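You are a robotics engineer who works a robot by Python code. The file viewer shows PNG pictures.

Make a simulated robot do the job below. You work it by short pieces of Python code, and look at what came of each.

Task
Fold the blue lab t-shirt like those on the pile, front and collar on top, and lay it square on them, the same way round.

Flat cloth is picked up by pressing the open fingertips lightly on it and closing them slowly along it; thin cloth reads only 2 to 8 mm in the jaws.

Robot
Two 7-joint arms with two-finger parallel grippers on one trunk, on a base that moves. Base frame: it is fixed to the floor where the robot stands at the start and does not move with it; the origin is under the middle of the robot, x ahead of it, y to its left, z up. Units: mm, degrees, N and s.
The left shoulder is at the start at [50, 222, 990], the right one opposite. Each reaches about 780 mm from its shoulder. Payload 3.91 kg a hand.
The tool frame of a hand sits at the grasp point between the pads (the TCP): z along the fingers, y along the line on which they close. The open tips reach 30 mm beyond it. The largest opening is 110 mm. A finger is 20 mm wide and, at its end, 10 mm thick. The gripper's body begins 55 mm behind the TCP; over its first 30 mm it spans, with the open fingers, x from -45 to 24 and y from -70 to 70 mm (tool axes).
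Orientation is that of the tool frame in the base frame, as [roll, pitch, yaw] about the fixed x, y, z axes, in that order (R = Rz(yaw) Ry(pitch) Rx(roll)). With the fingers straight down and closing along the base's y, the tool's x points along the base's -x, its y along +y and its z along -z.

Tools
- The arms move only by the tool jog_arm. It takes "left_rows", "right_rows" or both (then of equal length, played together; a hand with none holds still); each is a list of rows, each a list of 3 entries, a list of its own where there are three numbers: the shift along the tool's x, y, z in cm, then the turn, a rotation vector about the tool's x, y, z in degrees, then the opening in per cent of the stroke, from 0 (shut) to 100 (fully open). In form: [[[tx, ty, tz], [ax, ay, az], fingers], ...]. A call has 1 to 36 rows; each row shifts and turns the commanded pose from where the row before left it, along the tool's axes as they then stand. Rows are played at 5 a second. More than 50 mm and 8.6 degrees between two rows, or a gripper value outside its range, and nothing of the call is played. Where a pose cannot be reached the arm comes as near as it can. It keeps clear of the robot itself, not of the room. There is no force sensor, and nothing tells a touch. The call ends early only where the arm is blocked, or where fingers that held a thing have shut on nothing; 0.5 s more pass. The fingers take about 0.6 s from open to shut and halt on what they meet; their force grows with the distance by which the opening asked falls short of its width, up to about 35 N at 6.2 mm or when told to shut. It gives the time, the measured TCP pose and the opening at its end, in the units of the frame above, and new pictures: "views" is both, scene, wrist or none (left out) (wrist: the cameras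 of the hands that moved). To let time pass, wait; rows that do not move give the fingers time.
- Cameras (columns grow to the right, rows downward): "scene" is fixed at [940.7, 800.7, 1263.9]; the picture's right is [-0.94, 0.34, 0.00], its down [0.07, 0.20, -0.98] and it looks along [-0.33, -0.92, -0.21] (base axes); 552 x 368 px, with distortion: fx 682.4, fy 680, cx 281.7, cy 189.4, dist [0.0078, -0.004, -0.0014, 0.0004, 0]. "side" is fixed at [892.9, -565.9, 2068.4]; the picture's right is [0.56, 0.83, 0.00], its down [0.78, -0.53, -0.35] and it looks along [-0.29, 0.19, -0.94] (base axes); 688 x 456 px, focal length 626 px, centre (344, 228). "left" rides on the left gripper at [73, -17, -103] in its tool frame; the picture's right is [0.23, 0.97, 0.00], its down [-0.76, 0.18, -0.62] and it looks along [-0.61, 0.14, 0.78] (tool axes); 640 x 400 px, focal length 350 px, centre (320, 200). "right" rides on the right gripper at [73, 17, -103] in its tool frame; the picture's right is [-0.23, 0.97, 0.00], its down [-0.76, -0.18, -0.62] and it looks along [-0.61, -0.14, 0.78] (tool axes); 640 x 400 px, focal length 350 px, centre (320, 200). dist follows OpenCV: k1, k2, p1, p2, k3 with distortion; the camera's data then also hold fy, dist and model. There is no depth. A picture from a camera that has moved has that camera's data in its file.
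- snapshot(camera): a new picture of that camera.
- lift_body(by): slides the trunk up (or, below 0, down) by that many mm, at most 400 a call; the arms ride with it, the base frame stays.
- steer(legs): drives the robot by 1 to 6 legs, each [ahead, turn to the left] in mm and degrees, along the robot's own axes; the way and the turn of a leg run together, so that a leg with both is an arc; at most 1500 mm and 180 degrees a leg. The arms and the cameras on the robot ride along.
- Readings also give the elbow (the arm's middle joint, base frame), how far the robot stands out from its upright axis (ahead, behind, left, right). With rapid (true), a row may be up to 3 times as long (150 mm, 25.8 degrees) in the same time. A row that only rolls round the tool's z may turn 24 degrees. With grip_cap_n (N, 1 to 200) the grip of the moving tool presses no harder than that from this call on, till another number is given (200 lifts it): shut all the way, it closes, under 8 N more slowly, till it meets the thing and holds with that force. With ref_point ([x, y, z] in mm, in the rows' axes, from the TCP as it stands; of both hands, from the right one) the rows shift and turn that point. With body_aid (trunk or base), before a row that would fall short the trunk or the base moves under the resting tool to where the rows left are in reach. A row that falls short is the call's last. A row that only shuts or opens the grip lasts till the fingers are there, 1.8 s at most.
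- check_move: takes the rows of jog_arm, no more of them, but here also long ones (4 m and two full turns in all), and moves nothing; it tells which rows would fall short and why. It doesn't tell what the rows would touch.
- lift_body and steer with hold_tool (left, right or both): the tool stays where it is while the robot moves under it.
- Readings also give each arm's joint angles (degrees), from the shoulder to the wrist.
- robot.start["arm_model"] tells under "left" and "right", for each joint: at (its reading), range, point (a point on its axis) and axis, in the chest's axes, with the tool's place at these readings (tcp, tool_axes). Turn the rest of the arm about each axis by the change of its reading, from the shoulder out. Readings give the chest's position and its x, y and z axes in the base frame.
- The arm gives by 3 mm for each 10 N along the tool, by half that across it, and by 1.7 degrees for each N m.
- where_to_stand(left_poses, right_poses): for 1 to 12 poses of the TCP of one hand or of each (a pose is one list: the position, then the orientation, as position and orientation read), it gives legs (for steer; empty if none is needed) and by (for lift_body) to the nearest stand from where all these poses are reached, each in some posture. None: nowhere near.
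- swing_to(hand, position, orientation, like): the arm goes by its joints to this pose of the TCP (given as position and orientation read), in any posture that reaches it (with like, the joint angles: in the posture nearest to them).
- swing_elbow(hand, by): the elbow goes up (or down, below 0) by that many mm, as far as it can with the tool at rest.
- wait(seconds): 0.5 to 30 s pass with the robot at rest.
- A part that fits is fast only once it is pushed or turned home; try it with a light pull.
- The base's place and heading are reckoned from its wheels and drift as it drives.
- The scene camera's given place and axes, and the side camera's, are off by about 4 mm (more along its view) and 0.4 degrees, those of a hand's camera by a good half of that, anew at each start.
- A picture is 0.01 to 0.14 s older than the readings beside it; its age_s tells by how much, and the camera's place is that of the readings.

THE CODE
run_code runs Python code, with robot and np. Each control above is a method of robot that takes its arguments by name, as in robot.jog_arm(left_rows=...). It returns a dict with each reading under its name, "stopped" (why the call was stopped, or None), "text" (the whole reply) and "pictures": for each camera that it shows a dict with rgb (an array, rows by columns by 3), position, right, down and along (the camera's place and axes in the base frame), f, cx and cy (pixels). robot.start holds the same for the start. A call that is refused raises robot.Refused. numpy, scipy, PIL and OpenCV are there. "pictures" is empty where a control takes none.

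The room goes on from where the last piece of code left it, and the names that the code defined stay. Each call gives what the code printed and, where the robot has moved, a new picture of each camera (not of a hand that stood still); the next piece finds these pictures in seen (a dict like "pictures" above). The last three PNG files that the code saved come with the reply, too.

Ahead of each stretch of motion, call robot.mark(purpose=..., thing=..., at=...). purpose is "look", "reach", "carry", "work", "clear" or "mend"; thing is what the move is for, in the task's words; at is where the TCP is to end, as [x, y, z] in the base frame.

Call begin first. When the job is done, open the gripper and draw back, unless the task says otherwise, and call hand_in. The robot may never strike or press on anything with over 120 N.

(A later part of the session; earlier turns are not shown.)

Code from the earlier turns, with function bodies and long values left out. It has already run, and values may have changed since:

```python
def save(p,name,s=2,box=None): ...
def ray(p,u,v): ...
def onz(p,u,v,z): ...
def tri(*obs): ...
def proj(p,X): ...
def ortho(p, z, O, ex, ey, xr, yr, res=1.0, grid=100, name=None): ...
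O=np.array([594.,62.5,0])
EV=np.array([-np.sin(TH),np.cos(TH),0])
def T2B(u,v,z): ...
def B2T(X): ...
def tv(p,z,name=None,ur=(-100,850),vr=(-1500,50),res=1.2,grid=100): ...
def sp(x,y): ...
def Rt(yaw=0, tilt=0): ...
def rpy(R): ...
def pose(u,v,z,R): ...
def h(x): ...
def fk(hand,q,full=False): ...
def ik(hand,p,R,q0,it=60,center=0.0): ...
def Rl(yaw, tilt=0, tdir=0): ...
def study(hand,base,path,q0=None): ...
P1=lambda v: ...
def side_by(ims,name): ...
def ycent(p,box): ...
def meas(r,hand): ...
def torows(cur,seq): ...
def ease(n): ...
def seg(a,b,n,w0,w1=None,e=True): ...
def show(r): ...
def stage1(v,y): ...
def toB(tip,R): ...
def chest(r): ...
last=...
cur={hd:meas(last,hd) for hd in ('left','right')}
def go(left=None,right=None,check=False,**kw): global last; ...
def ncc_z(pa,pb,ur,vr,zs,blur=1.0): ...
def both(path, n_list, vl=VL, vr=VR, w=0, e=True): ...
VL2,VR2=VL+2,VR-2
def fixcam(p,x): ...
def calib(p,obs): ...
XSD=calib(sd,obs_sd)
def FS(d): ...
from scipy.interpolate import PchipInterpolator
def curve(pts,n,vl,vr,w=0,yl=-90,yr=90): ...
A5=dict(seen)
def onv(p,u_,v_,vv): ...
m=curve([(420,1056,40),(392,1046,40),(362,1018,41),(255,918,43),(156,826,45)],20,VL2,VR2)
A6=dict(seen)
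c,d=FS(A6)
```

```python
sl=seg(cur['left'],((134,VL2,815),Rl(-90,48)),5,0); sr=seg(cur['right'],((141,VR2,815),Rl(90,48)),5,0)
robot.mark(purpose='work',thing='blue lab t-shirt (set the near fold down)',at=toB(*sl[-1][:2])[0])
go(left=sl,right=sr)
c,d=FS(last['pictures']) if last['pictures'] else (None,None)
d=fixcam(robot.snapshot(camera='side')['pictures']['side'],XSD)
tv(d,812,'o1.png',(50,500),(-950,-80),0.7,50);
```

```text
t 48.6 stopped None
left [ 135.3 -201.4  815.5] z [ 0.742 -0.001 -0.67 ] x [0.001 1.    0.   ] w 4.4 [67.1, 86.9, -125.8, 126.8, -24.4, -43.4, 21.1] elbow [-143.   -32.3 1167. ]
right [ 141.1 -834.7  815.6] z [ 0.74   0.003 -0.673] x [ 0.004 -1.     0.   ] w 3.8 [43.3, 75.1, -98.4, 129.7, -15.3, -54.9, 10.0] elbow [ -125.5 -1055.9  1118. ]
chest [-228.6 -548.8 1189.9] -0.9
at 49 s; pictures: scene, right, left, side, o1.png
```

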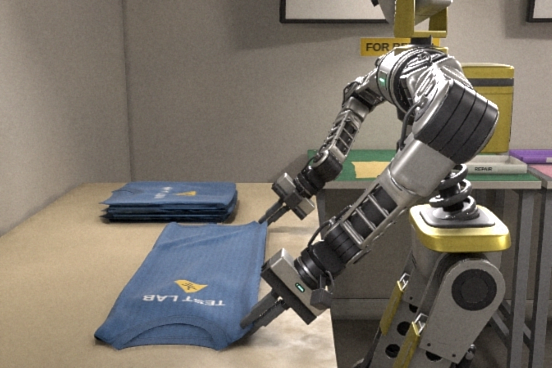

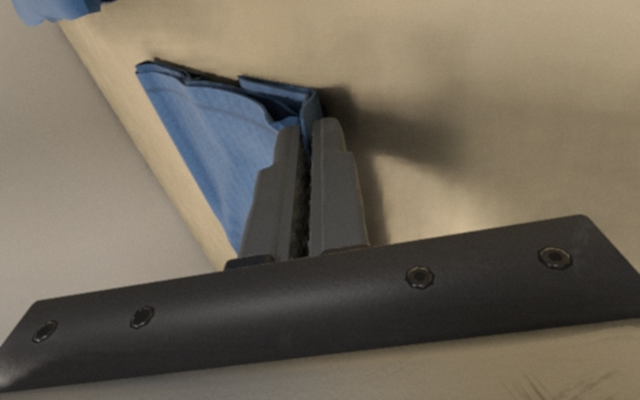

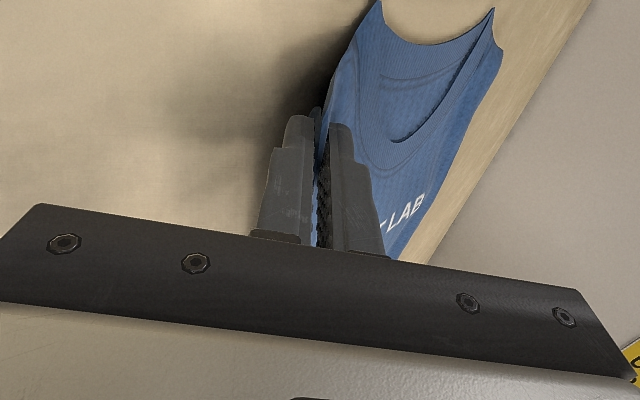

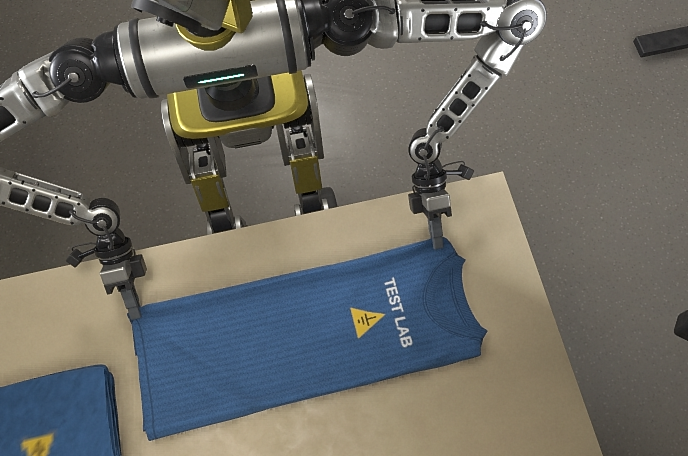

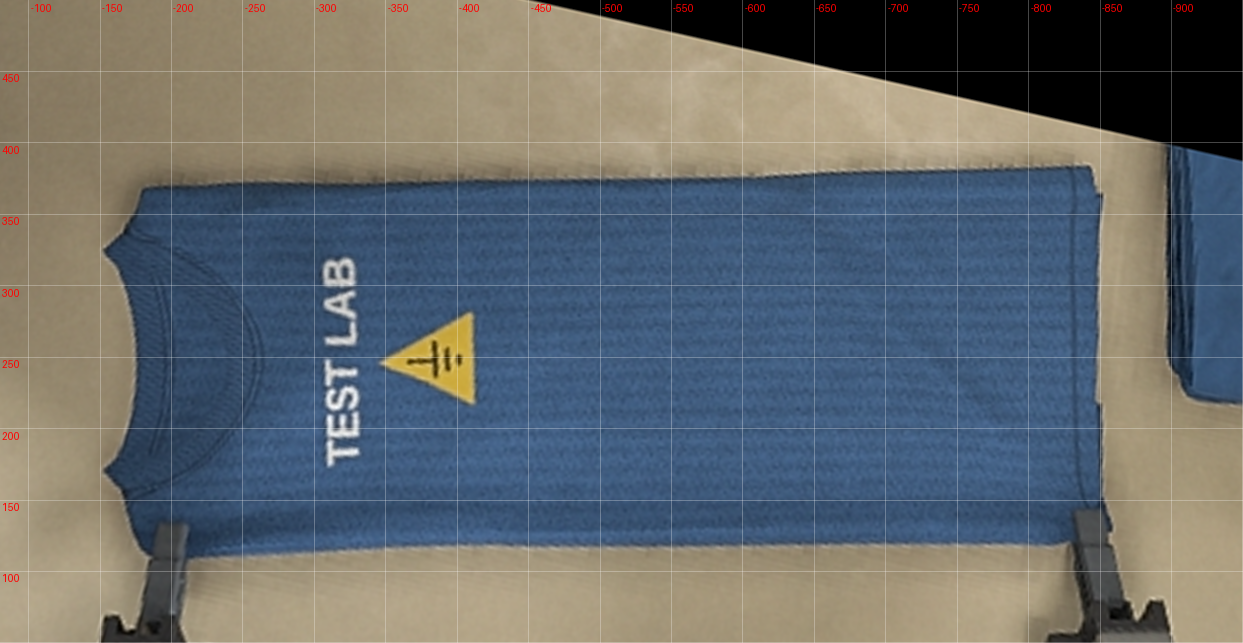

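```python
def rel(hd,v,y,u0):
    R=Rl(y,48); n=np.array([np.cos(np.radians(48)),0,np.sin(np.radians(48))]); p=np.array([u0,v,815.])
    s=[(p+n*4,R,13),(p+n*7,R,20)]
    a=(p+n*7,R); b=(p+n*7+[-42,0,3],R); s+=seg(a,b,5,20)
    s+=seg(b,((105,v+(-30 if hd=='left' else 30),905),Rl(y,22)),6,20,70)
    return s
sl=rel('left',VL2,-90,134); sr=rel('right',VR2,90,141)
go(left=sl,right=sr,check=True)
robot.mark(purpose='clear',thing='blue lab t-shirt',at=toB(*sl[-1][:2])[0])
go(left=sl,right=sr);
```

```text
every row is in reach
t 51.9 stopped None
left [ 105.5 -231.1  906. ] z [ 0.378 -0.001 -0.926] x [0.003 1.    0.   ] w 69.5 [73.9, 93.9, -96.1, 141.1, 53.8, -62.2, -32.6] elbow [-168.8  -29.4 1188. ]
right [ 105.6 -804.8  906.2] z [ 0.373  0.002 -0.928] x [ 0.004 -1.    -0.   ] w 70.1 [63.1, 76.5, -83.7, 143.0, 49.5, -74.8, -20.0] elbow [ -108.6 -1057.9  1152. ]
chest [-228.7 -548.9 1189.9] -0.9
at 52 s; pictures: scene, right, left, side
```

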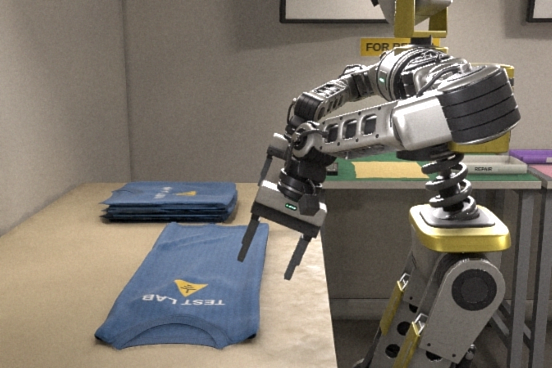

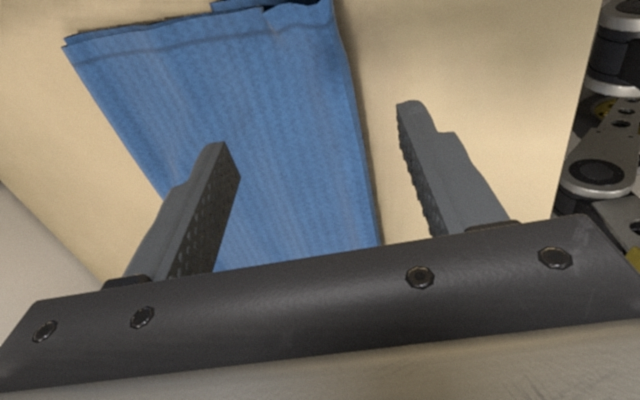

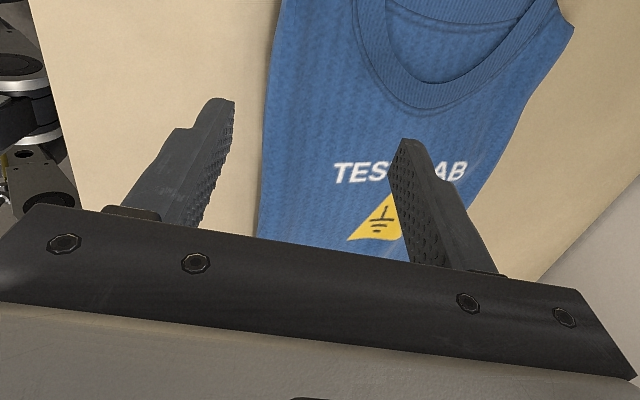

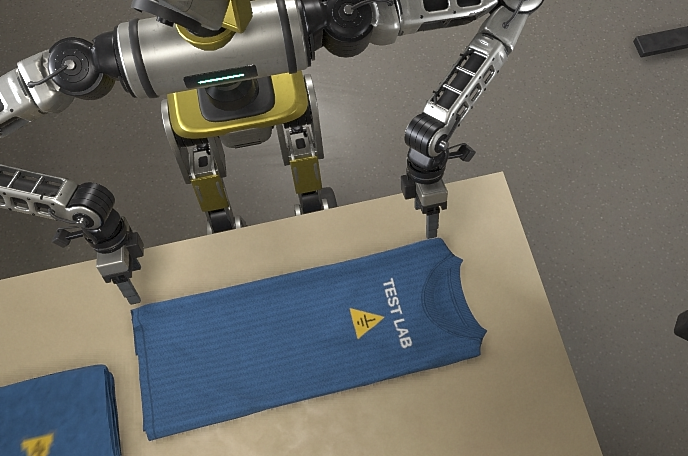

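```python
A7=dict(seen); c,d=FS(A7)
tv(d,812,'o1.png',(50,500),(-950,-80),0.7,50)
side_by([tv(A7['left'],812,None,(50,450),(-600,-130),0.7,50),tv(A7['right'],812,None,(50,450),(-900,-430),0.7,50)],'o2.png')
for uv in ((410,215),(410,240),(404,275),(392,300),(380,330)): print('robot front',onv(c,*uv,-549),onv(c,*uv,-430))
for uv in ((478,320),(309,183),(530,183)): print('bench',B2T(onz(c,*uv,0)),B2T(onz(c,*uv,800)))
ql=last['left_joint angles'];qr=last['right_joint angles']
for hdg in (15,20,25):
  base=(-228.7,-549,hdg,1190)
  study('left',base,[((140,-517,880),Rl(0)),((140,-517,802),Rl(0)),((140,-517,1170),Rl(0,15,hdg))],ql)
  study('right',base,[((350,-517,880),Rl(180)),((350,-517,802),Rl(180)),((350,-517,1170),Rl(180,15,hdg))],qr)
```

```text
robot front [-180.6 -549.   916.4] [-160.4 -430.   947. ]
robot front [-182.7 -549.   862.8] [-162.4 -430.   898.1]
robot front [-173.3 -549.   786.1] [-153.7 -430.   828.1]
robot front [-150.1 -549.   730.1] [-132.6 -430.   777. ]
robot front [-126.9 -549.   661.6] [-111.4 -430.   714.5]
bench [ -786.4 -2160.7     0. ] [-258.2 -282.8  800. ]
bench [  -53.4 -5257.4     0. ] [   12.2 -1425.    800. ]
bench [-2053.8 -5294.6     0. ] [ -725.7 -1438.7   800. ]
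left (140, -517, 880) err 0.0 margin 27 [ 79.   4. -96.  92.  79. -84.  75.] elbow [  45. -246. 1133.]
left (140, -517, 802) err 0.0 margin 26 [ 68.   3. -97.  85.  68. -81.  71.] elbow [  29. -256. 1075.]
left (140, -517, 1170) err 0.0 margin 23 [125.   4. -88.  93. 110. -92.  75.] elbow [  -3. -258. 1363.]
right (350, -517, 880) err 0.0 margin 32 [  79.   17.  -88.   56.   82.  -83. -125.] elbow [ 170. -740. 1136.]
right (350, -517, 802) err 0.0 margin 35 [  70.   12.  -86.   47.   76.  -77. -130.] elbow [ 157. -720. 1092.]
right (350, -517, 1170) err 0.0 margin 20 [ 113.   21.  -91.   67.   97.  -95. -119.] elbow [ 153. -770. 1303.]
left (140, -517, 880) err 0.0 margin 21 [ 79.  -2. -95.  87.  79. -85.  71.] elbow [  26. -254. 1131.]
left (140, -517, 802) err 0.0 margin 20 [ 67.  -3. -96.  80.  68. -82.  66.] elbow [  10. -264. 1072.]
left (140, -517, 1170) err 0.0 margin 21 [125.  -2. -88.  88. 110. -92.  71.] elbow [ -21. -269. 1363.]
right (350, -517, 880) err 0.0 margin 32 [  79.   26.  -88.   65.   82.  -83. -121.] elbow [ 188. -753. 1138.]
right (350, -517, 802) err 0.0 margin 38 [  70.   22.  -86.   57.   76.  -77. -124.] elbow [ 177. -736. 1094.]
right (350, -517, 1170) err 0.0 margin 20 [ 115.   30.  -92.   74.   97.  -95. -116.] elbow [ 168. -782. 1300.]
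left (140, -517, 880) err 0.0 margin 15 [ 78.  -8. -95.  82.  79. -85.  66.] elbow [   7. -262. 1128.]
left (140, -517, 802) err 0.0 margin 14 [ 66.  -9. -96.  75.  67. -82.  62.] elbow [ -10. -275. 1068.]
left (140, -517, 1170) err 0.0 margin 15 [126.  -8. -87.  83. 111. -92.  67.] elbow [ -38. -282. 1362.]
right (350, -517, 880) err 0.0 margin 32 [  78.   35.  -88.   72.   82.  -83. -117.] elbow [ 203. -762. 1139.]
right (350, -517, 802) err 0.0 margin 39 [  69.   31.  -86.   65.   77.  -76. -120.] elbow [ 193. -748. 1096.]
right (350, -517, 1170) err 0.0 margin 20 [ 116.   39.  -93.   81.   98.  -95. -113.] elbow [ 183. -791. 1295.]
at 52 s; pictures: o1.png, o2.png
```

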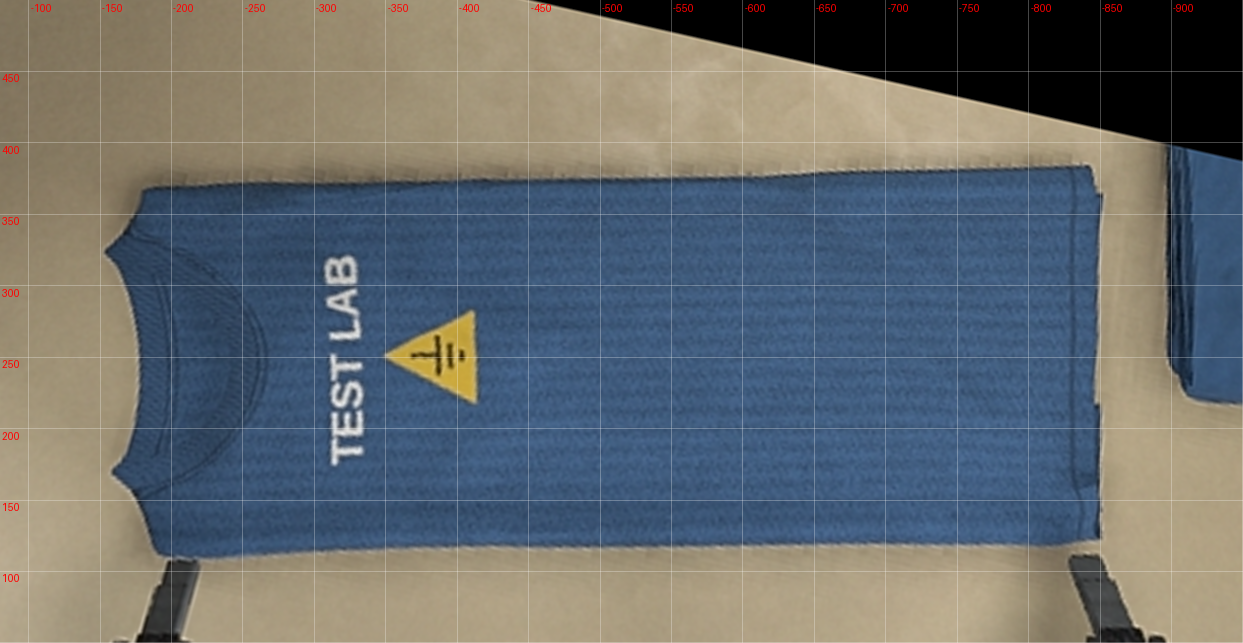

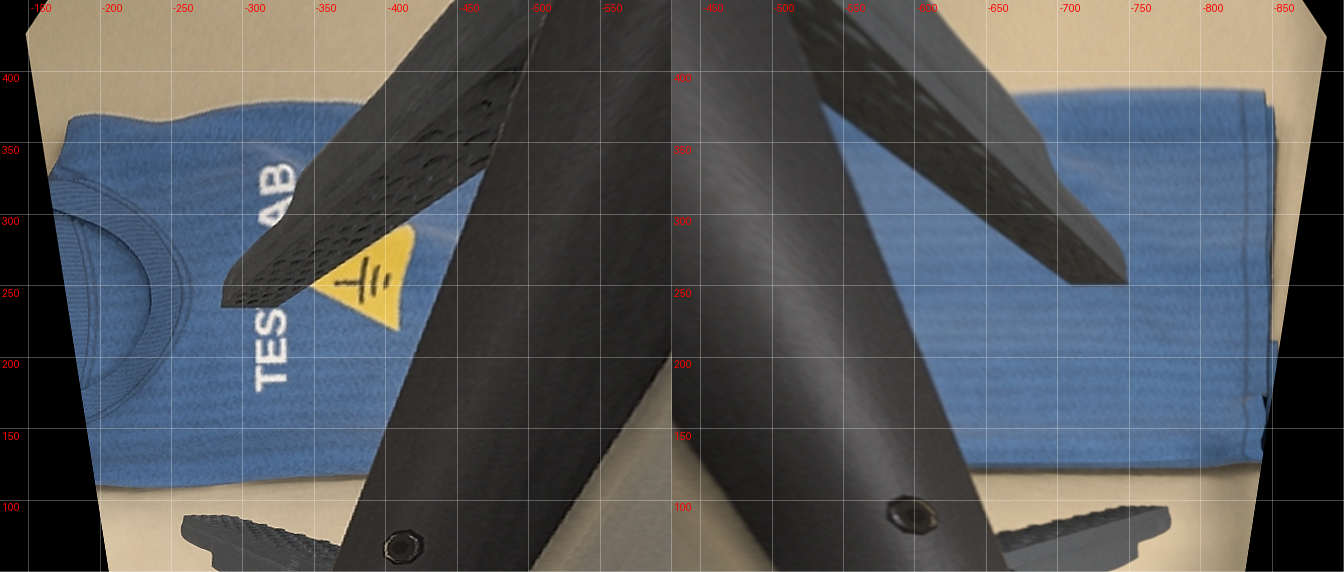

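```python
robot.mark(purpose='reach',thing='blue lab t-shirt (middle of the strip)',at=toB((350,-518,870),Rl(180))[0])
last=robot.steer(legs=[[0,18]]); show(last)
cur={hd:meas(last,hd) for hd in ('left','right')}
sl=seg(cur['left'],((141,-518,870),Rl(1)),16,70); sr=seg(cur['right'],((351,-520,870),Rl(181)),16,70)
go(left=sl,right=sr,check=True)
```

```text
t 53.5 stopped None
left [  -8.  -144.   905.4] z [ 0.361  0.116 -0.925] x [-0.305  0.952  0.   ] w 69.5 [73.7, 93.9, -96.1, 141.0, 53.6, -62.0, -32.5] elbow [-331.2  -36.4 1188. ]
right [ 167.6 -689.8  905.7] z [ 0.356  0.116 -0.927] x [ 0.31  -0.951  0.   ] w 70.1 [62.9, 76.4, -83.8, 143.1, 49.2, -74.8, -19.7] elbow [  41.4 -996.7 1151. ]
chest [-228.6 -548.8 1189.9] 16.8
every row is in reach
at 54 s; pictures: scene, right, left, side
```

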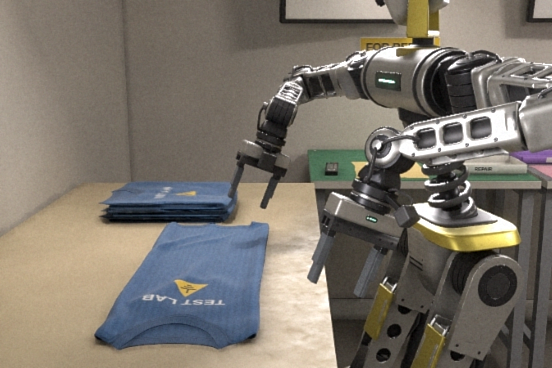

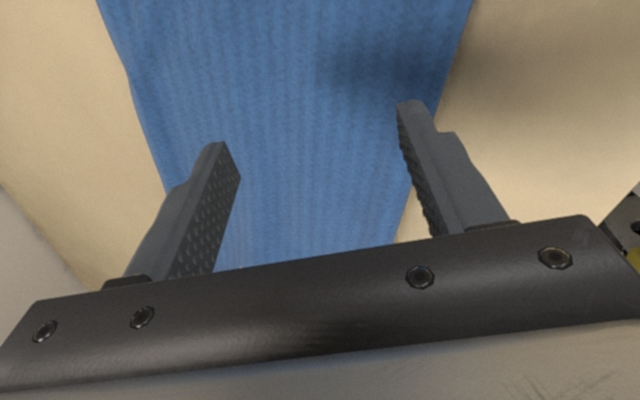

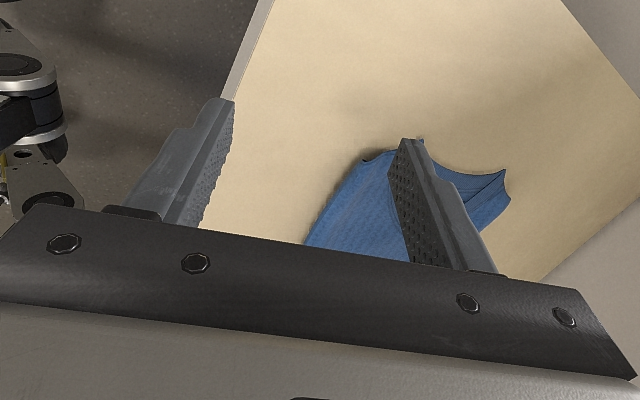

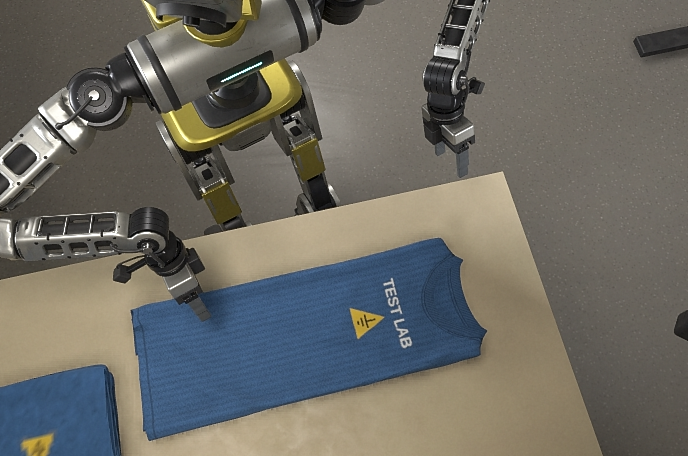

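```python
go(left=sl,right=sr);
```

```text
t 57.1 stopped None
left [ 141.4 -518.2  869.4] z [-0.  0. -1.] x [-1.    -0.018  0.   ] w 69.5 [65.1, 1.1, -82.4, 89.3, 64.9, -96.1, 69.6] elbow [  19.4 -257.9 1067. ]
right [ 351.1 -520.1  870.5] z [-0.002 -0.002 -1.   ] x [ 1.     0.017 -0.002] w 70.1 [77.5, 19.7, -86.8, 58.7, 80.4, -83.2, -125.0] elbow [ 174.5 -744.7 1129. ]
chest [-228.6 -548.8 1189.9] 16.8
at 57 s; pictures: scene, right, left, side
```

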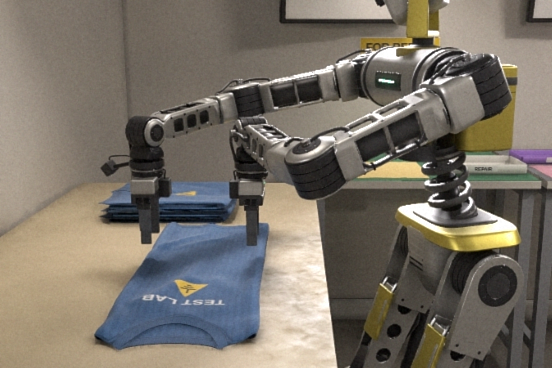

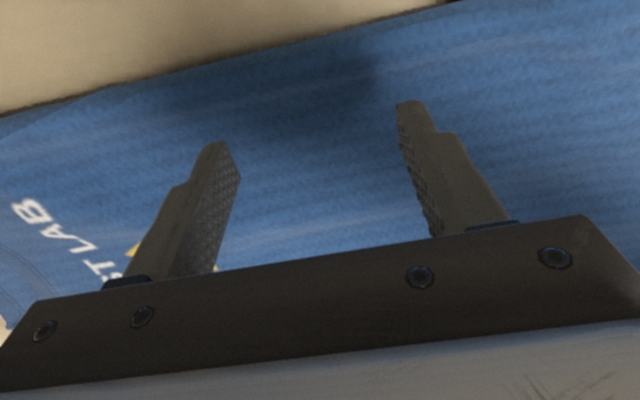

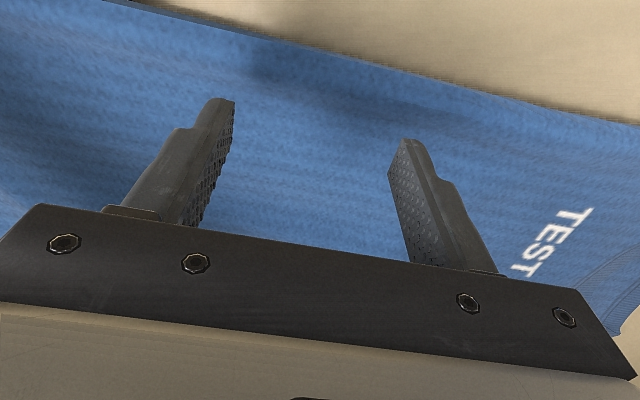

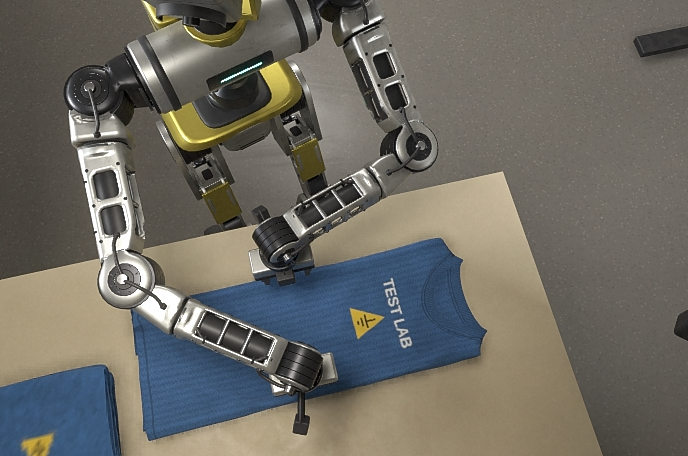

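```python
A8=dict(seen)
side_by([tv(A8['left'],812,None,(70,420),(-680,-260),0.6,50),tv(A8['right'],812,None,(70,420),(-680,-260),0.6,50)],'o2.png')
def pair(cu,cv,z,ang,half=105,tilt=0,w=0):
    # ang: turn of the pair from its pose at the pinch (deg, ccw); the collar face then looks along 90+ang
    a=np.radians(ang); dvec=np.array([np.cos(a),np.sin(a),0]); c0=np.array([cu,cv,z]); td=90+ang
    return (c0-half*dvec,Rl(ang,tilt,td),w),(c0+half*dvec,Rl(180+ang,tilt,td),w)
def pairpath(pts,n,w=0,e=True):
    P=np.array(pts,float); s=np.r_[0,np.cumsum(np.sqrt((np.diff(P[:,:3],axis=0)**2).sum(1)+(2*np.diff(P[:,3]))**2))]
    Q=PchipInterpolator(s/s[-1],P)(ease(n) if e else np.arange(1,n+1)/n); L=[pair(*q,w=w) for q in Q]
    return {'left':[l[0] for l in L],'right':[l[1] for l in L]}
m=pairpath([(246,-519,870,1,105,0),(246,-519,802,1,105,0),(246,-519,1000,1,105,0),(235,-500,1190,-10,105,10),(215,-440,1215,-73,105,35)],30)
go(**m,check=True)
```

```text
every row is in reach
at 57 s; pictures: scene, side, o2.png
```

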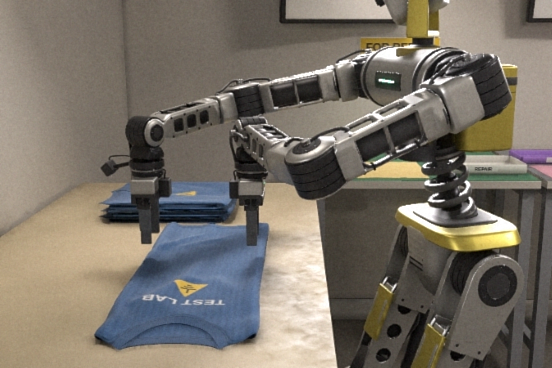

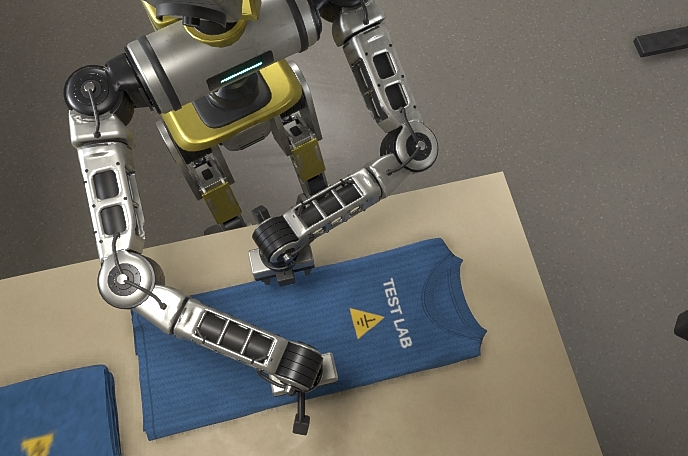

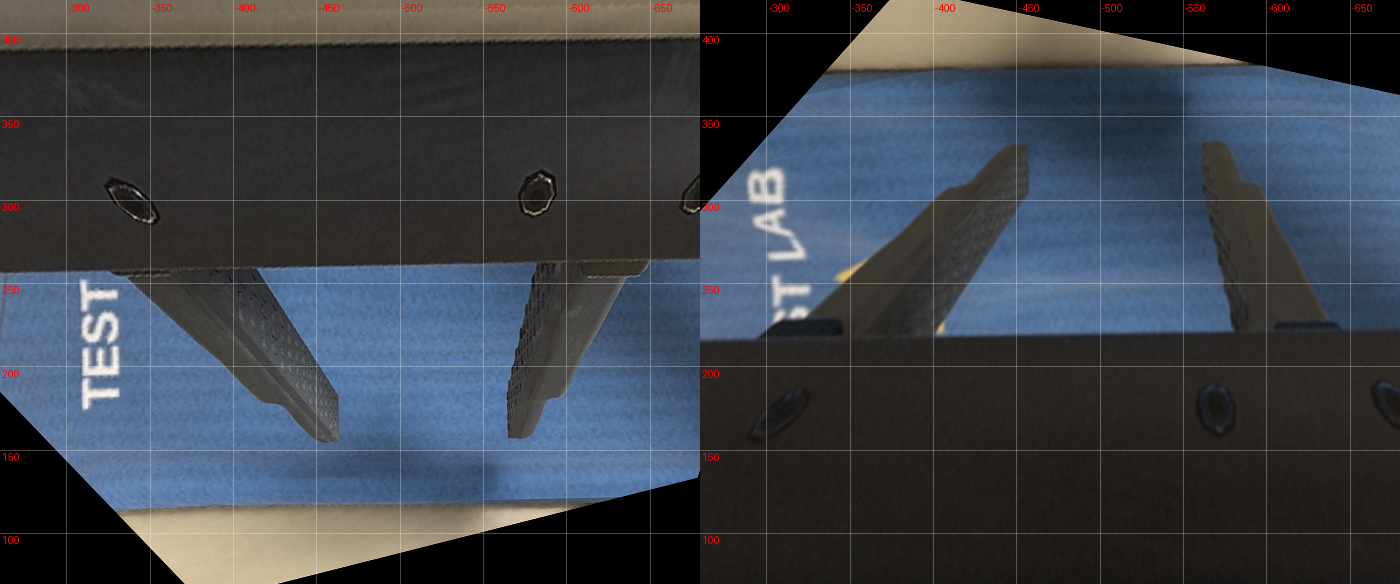

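```python
CU,CV,HF=248.5,-518,105.5
a=pair(CU,CV,818,1,HF,0,70); b=pair(CU,CV,801.5,1,HF,0,70)
sl=seg(cur['left'],a[0][:2],4,70)+seg(a[0][:2],b[0][:2],4,70,e=False); sr=seg(cur['right'],a[1][:2],4,70)+seg(a[1][:2],b[1][:2],4,70,e=False)
robot.mark(purpose='reach',thing='blue lab t-shirt (middle of the strip)',at=toB(*b[1][:2])[0])
go(left=sl,right=sr);
```

```text
t 59.2 stopped None
left [ 142.5 -519.9  805.1] z [ 0.003  0.    -1.   ] x [-1.    -0.015 -0.003] w 69.3 [60.1, 0.3, -87.7, 82.8, 60.0, -88.2, 66.5] elbow [   8.3 -265.4 1043. ]
right [ 354.  -515.6  804.6] z [ 0.002  0.    -1.   ] x [1.    0.015 0.002] w 70.1 [71.1, 14.5, -87.4, 47.9, 77.6, -76.2, -129.6] elbow [ 165.1 -720.5 1097. ]
chest [-229.8 -548.9 1190.8] 16.8
at 59 s; pictures: scene, right, left, side
```

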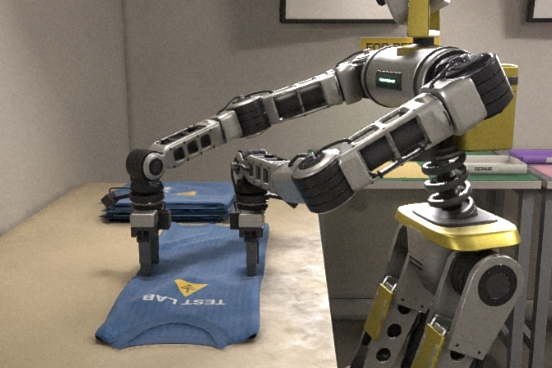

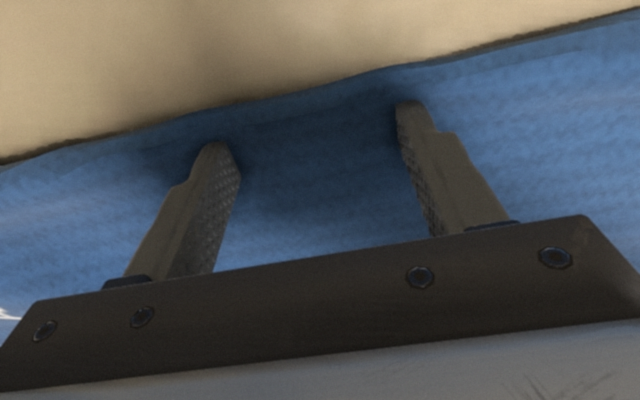

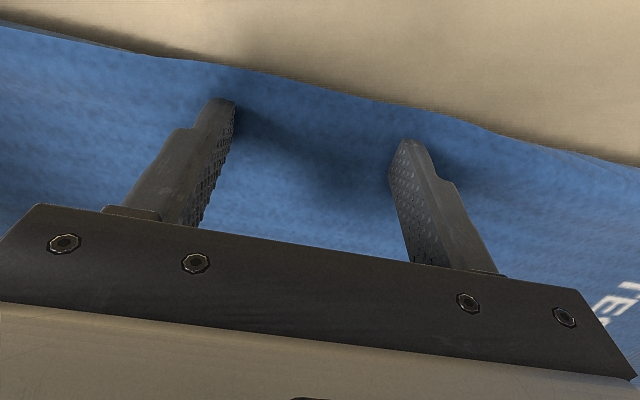

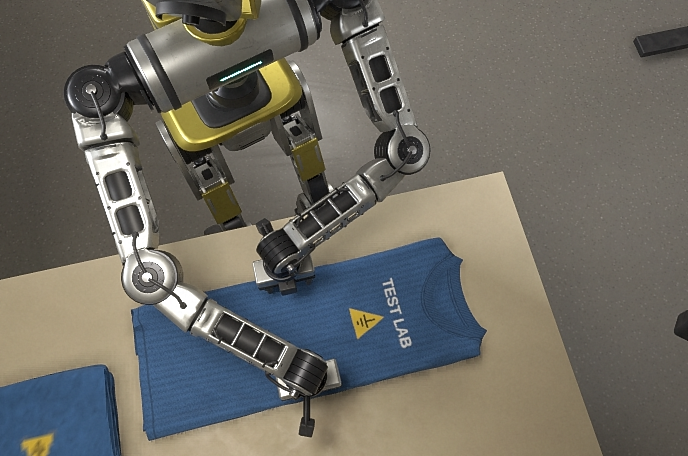

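```python
ws=[64,58,52,46,40,34,28,22,16,0,0]
L=[pair(CU,CV,801,1,HF,0,w) for w in ws]
go(left=[l[0] for l in L],right=[l[1] for l in L]);
```

```text
t 68.4 stopped None
left [ 143.5 -520.1  805.2] z [ 0.005 -0.003 -1.   ] x [-1.    -0.013 -0.005] w 8.9 [60.0, 0.3, -87.5, 82.8, 59.8, -88.1, 66.3] elbow [   8.3 -265.4 1043. ]
right [ 354.5 -515.3  804.7] z [ 0.005  0.004 -1.   ] x [1.    0.018 0.005] w 8.0 [71.0, 14.7, -87.2, 48.4, 77.4, -76.0, -129.7] elbow [ 164.5 -721.8 1096. ]
chest [-229.7 -548.9 1190.6] 16.8
at 68 s; pictures: scene, right, left, side
```

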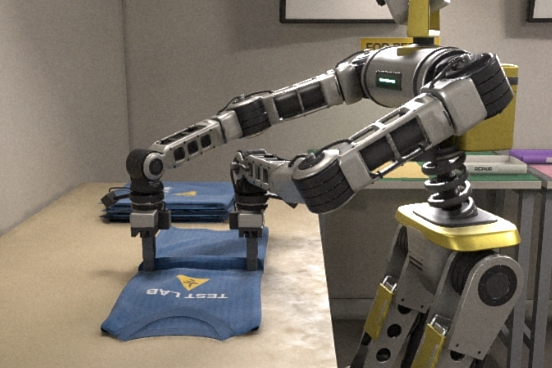

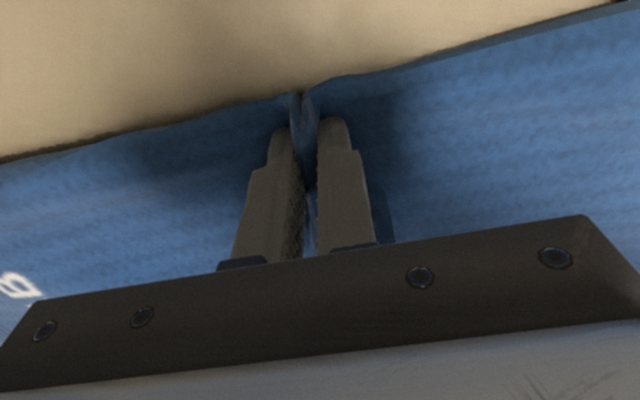

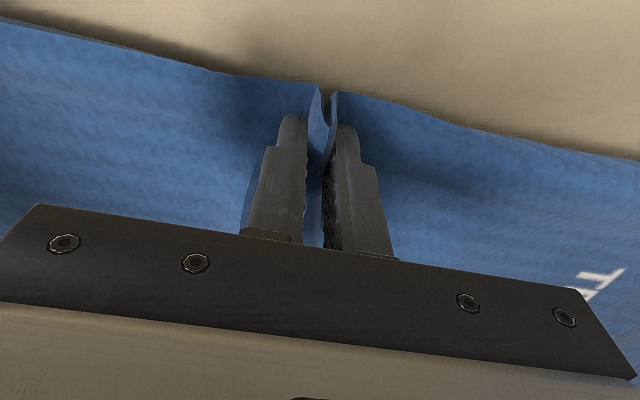

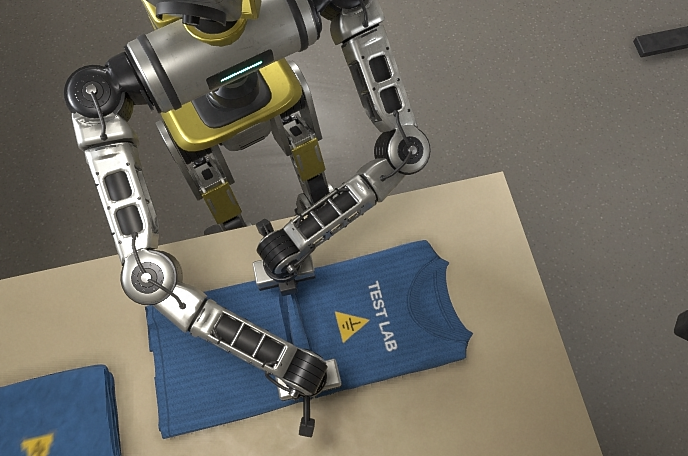

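```python
m=pairpath([(CU,CV,801,1,HF,0),(CU,CV,900,1,HF+1,0),(CU-4,CV+4,1050,1,HF+1,0),(CU-10,CV+12,1175,-2,HF+1,5)],20)
go(**m,check=True)
robot.mark(purpose='work',thing='blue lab t-shirt (fold in half)',at=toB(*m['right'][-1][:2])[0])
go(**m);
```

```text
every row is in reach
t 72.9 stopped None
left [ 132.4 -501.6 1174.6] z [-0.003  0.082 -0.997] x [-0.999  0.032  0.005] w 8.7 [120.0, 0.2, -85.3, 80.6, 117.4, -103.3, 65.0] elbow [   7.4 -265.7 1340. ]
right [ 344.9 -509.5 1175.1] z [ 0.003  0.085 -0.996] x [ 0.999 -0.036 -0.   ] w 7.8 [106.4, 15.3, -76.0, 48.8, 93.4, -110.0, -124.5] elbow [ 167.4 -723.8 1277. ]
chest [-228.5 -548.7 1189.6] 16.8
at 73 s; pictures: scene, right, left, side
```

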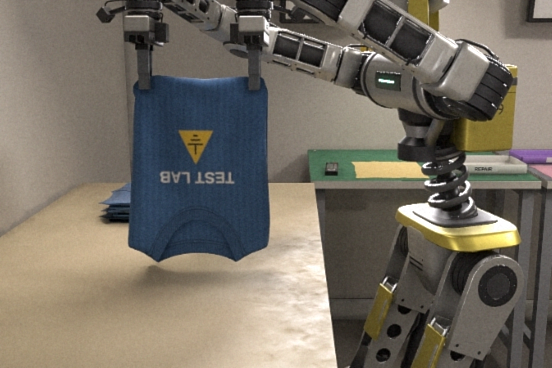

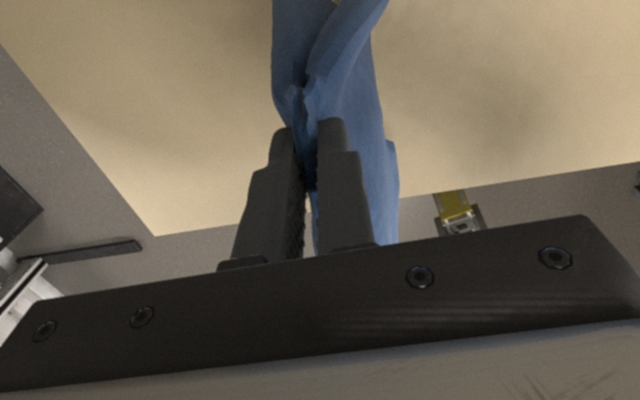

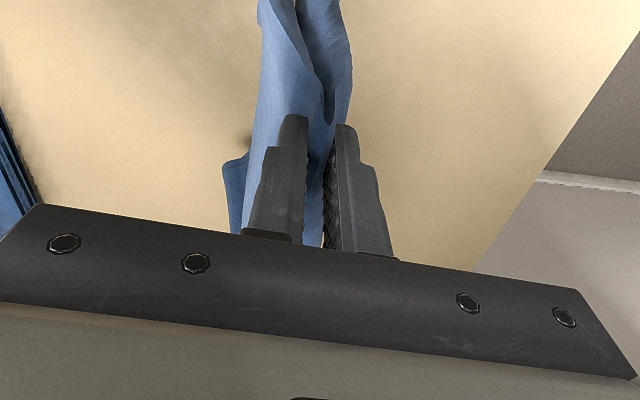

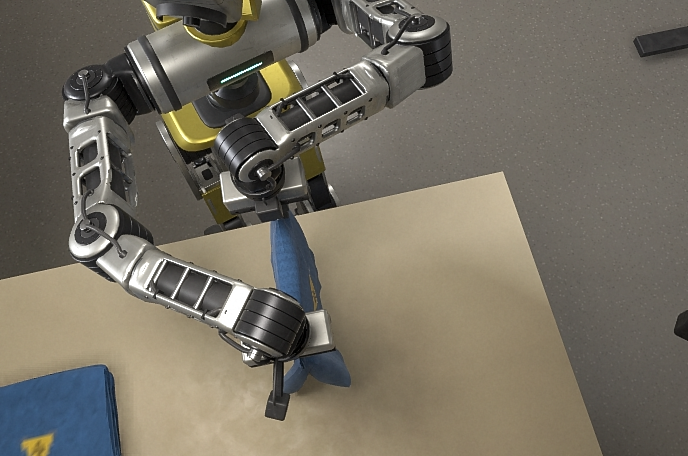

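```python
A9=dict(seen); c,d=FS(A9)
save(A9['scene'],'s.png',4,(100,50,300,290))
for k,uv in {'tipL':(158,262),'tipR':(236,261),'shL':(129,245),'shR':(269,246),'back':(197,253),'top':(198,77),'topL':(135,80),'topR':(267,80),'tri base':(196,130)}.items(): print(k,onv(c,*uv,-490))
ql=last['left_joint angles'];qr=last['right_joint angles']
for bu in (-150,-190):
  base=(bu,-1031,0,1190); print(bu)
  W=[(300,-1031,1225,-90,106,35),(590,-1031,1205,-90,106,50),(420,-1031,1030,-90,106,50),(245,-1031,872,-90,106,50),(190,-1031,875,-90,106,50),(170,-1031,980,-90,106,30)]
  study('left',base,[(tuple(pair(*w)[0][0].round()),pair(*w)[0][1]) for w in W],[100,20,-85,80,80,-80,-40])
  study('right',base,[(tuple(pair(*w)[1][0].round()),pair(*w)[1][1]) for w in W],[100,20,-85,80,80,-80,-40])
```

```text
tipL [ 330.7 -490.   830.7]
tipR [ 173.3 -490.   834. ]
shL [ 387.7 -490.   866.1]
shR [ 106.9 -490.   866. ]
back [ 251.4 -490.   850.3]
top [ 239.9 -490.  1199.9]
topL [ 360.1 -490.  1194.1]
topR [ 109.2 -490.  1194.4]
tri base [ 246.5 -490.  1098.8]
-150
left (np.float64(300.0), np.float64(-925.0), np.float64(1225.0)) err 0.0 margin 24 [128.  36. -90. 110.  93. -91. -15.] elbow [ 100. -652. 1347.]
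left (np.float64(590.0), np.float64(-925.0), np.float64(1205.0)) err 0.0 margin 33 [104.  10. -82.  45.  63. -66. -52.] elbow [ 188. -778. 1263.]
left (np.float64(420.0), np.float64(-925.0), np.float64(1030.0)) err 0.0 margin 34 [ 86.  35. -88. 110.  37. -78. -11.] elbow [ 154. -653. 1171.]
left (np.float64(245.0), np.float64(-925.0), np.float64(872.0)) err 0.0 margin 12 [ 44.  39. -89. 132.  -5. -93.  -1.] elbow [  69. -636. 1015.]
left (np.float64(190.0), np.float64(-925.0), np.float64(875.0)) err 0.0 margin 5 [ 15.  36. -71. 139. -23. -95. -19.] elbow [ -29. -649.  948.]
left (np.float64(170.0), np.float64(-925.0), np.float64(980.0)) err 27.6 margin 0 [  95.   35. -100.  144.   58.  -95.   24.] elbow [ 154. -654. 1208.]
right (np.float64(300.0), np.float64(-1137.0), np.float64(1225.0)) err 0.0 margin 24 [128.  36. -90. 110.  93. -91. -15.] elbow [  100. -1410.  1347.]
right (np.float64(590.0), np.float64(-1137.0), np.float64(1205.0)) err 0.0 margin 33 [104.  10. -82.  45.  63. -66. -52.] elbow [  188. -1284.  1263.]
right (np.float64(420.0), np.float64(-1137.0), np.float64(1030.0)) err 0.0 margin 34 [ 86.  35. -88. 110.  37. -78. -11.] elbow [  154. -1409.  1171.]
right (np.float64(245.0), np.float64(-1137.0), np.float64(872.0)) err 0.0 margin 12 [ 44.  39. -89. 132.  -5. -93.  -1.] elbow [   69. -1426.  1015.]
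right (np.float64(190.0), np.float64(-1137.0), np.float64(875.0)) err 0.0 margin 5 [ 15.  36. -71. 139. -23. -95. -19.] elbow [  -29. -1413.   949.]
right (np.float64(170.0), np.float64(-1137.0), np.float64(980.0)) err 27.4 margin 0 [  95.   35. -100.  144.   58.  -95.   24.] elbow [  154. -1408.  1208.]
-190
left (np.float64(300.0), np.float64(-925.0), np.float64(1225.0)) err 0.0 margin 25 [125.  33. -90. 102.  90. -90. -21.] elbow [  74. -663. 1338.]
left (np.float64(590.0), np.float64(-925.0), np.float64(1205.0)) err 8.6 margin 14 [104.  -4. -81.  16.  68. -58. -67.] elbow [ 146. -847. 1264.]
left (np.float64(420.0), np.float64(-925.0), np.float64(1030.0)) err 0.0 margin 42 [ 85.  32. -87. 100.  38. -73. -16.] elbow [ 122. -667. 1167.]
left (np.float64(245.0), np.float64(-925.0), np.float64(872.0)) err 0.0 margin 18 [ 49.  39. -88. 126.   0. -87.  -2.] elbow [  45. -639. 1029.]
left (np.float64(190.0), np.float64(-925.0), np.float64(875.0)) err 0.0 margin 10 [ 29.  38. -76. 134. -12. -93. -12.] elbow [ -16. -642.  977.]
left (np.float64(170.0), np.float64(-925.0), np.float64(980.0)) err 0.0 margin 3 [ 91.  38. -96. 141.  57. -93.  14.] elbow [ 107. -641. 1193.]
right (np.float64(300.0), np.float64(-1137.0), np.float64(1225.0)) err 0.0 margin 25 [125.  33. -90. 102.  90. -90. -21.] elbow [   74. -1399.  1338.]
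right (np.float64(590.0), np.float64(-1137.0), np.float64(1205.0)) err 8.3 margin 14 [104.  -4. -81.  16.  68. -58. -67.] elbow [  146. -1214.  1264.]
right (np.float64(420.0), np.float64(-1137.0), np.float64(1030.0)) err 0.0 margin 42 [ 85.  32. -87. 100.  38. -73. -16.] elbow [  122. -1395.  1167.]
right (np.float64(245.0), np.float64(-1137.0), np.float64(872.0)) err 0.0 margin 18 [ 49.  39. -88. 126.   0. -87.  -2.] elbow [   45. -1424.  1029.]
right (np.float64(190.0), np.float64(-1137.0), np.float64(875.0)) err 0.0 margin 10 [ 29.  38. -76. 134. -12. -93. -12.] elbow [  -16. -1421.   977.]
right (np.float64(170.0), np.float64(-1137.0), np.float64(980.0)) err 0.0 margin 3 [ 91.  38. -96. 141.  57. -93.  14.] elbow [  107. -1421.  1193.]
at 73 s; pictures: s.png
```

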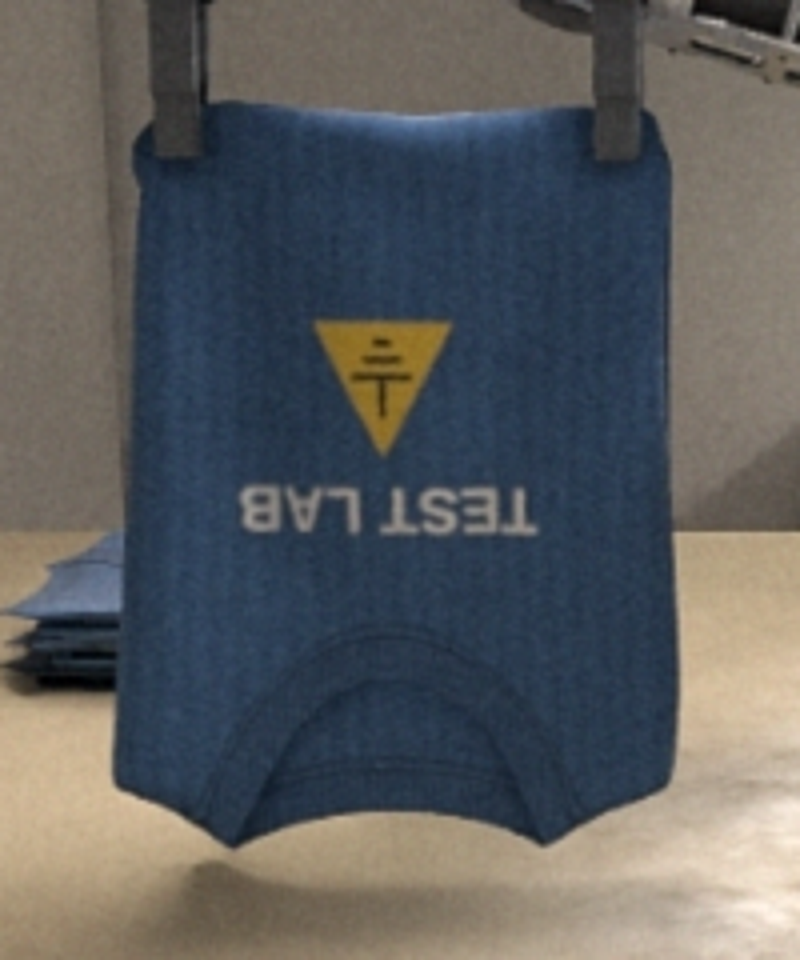

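```python
HF2=HF+1
m=pairpath([(CU-10,CV+12,1175,-2,HF2,5),(258,-460,1205,-38,HF2,24),(288,-393,1228,-73.2,HF2,42)],18)
go(**m,check=True)
robot.mark(purpose='carry',thing='blue lab t-shirt',at=toB((590,-1137,1215),Rl(90,50))[0])
go(**m);
```

```text
every row is in reach
t 77.6 stopped None
left [ 257.4 -290.2 1228.3] z [ 0.642  0.193 -0.742] x [-0.292  0.957 -0.003] w 7.8 [125.1, 31.8, -95.8, 98.2, 82.7, -81.6, -22.5] elbow [ -77.2 -124.8 1339. ]
right [ 319.5 -495.2 1227.9] z [ 0.641  0.198 -0.742] x [ 0.293 -0.956 -0.002] w 7.4 [109.2, 30.7, -75.3, 98.1, 71.0, -94.8, -26.2] elbow [ 160.6 -805.8 1281. ]
chest [-228.4 -548.8 1189. ] 16.8
at 78 s; pictures: scene, right, left, side
```

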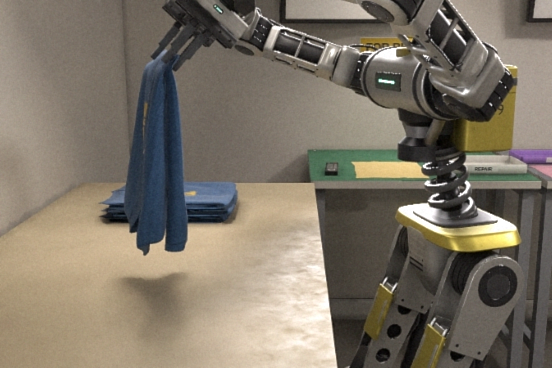

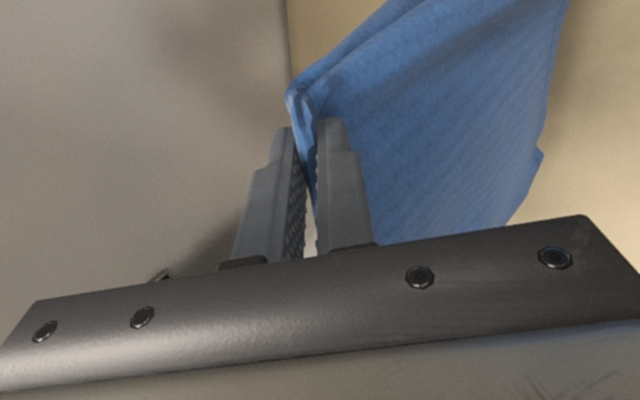

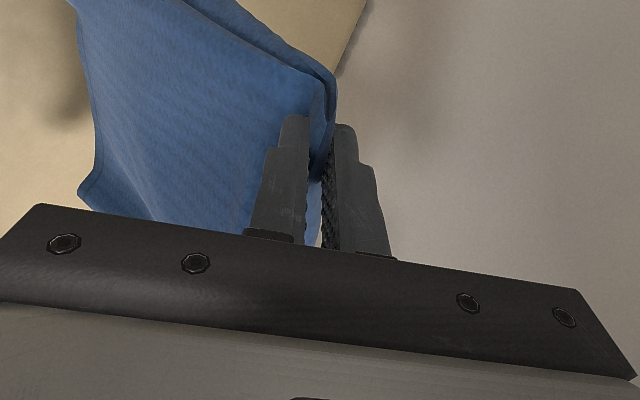

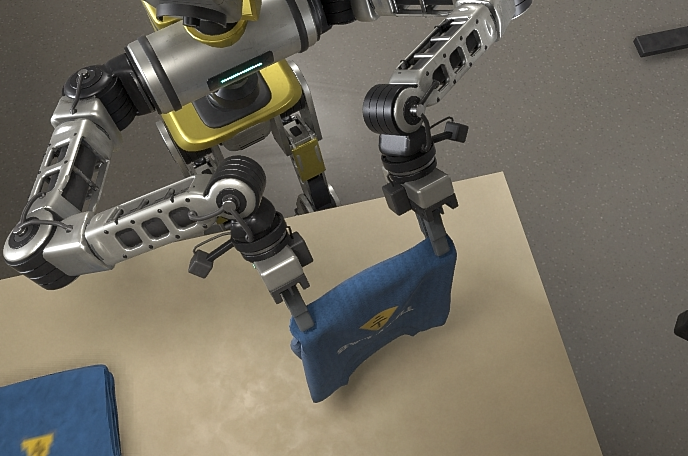

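```python
last=robot.steer(legs=[[0,43.2],[-557,0],[0,-60],[342,0]]); show(last)
cur={hd:meas(last,hd) for hd in ('left','right')}
```

```text
t 88.7 stopped None
left [ 359.6 -939.6 1227.4] z [ 0.67  -0.004 -0.742] x [ 0.003  1.    -0.003] w 7.2 [124.9, 32.0, -95.6, 98.3, 82.6, -81.4, -22.8] elbow [  85.8 -684.7 1338. ]
right [  360.1 -1153.1  1227.8] z [ 0.669  0.001 -0.743] x [ 0.001 -1.    -0.   ] w 7.4 [109.2, 30.4, -75.3, 97.9, 70.9, -95.2, -25.9] elbow [  119.6 -1403.9  1282. ]
chest [ -180.  -1047.7  1189. ] -0.1
at 89 s; pictures: scene, right, left, side
```

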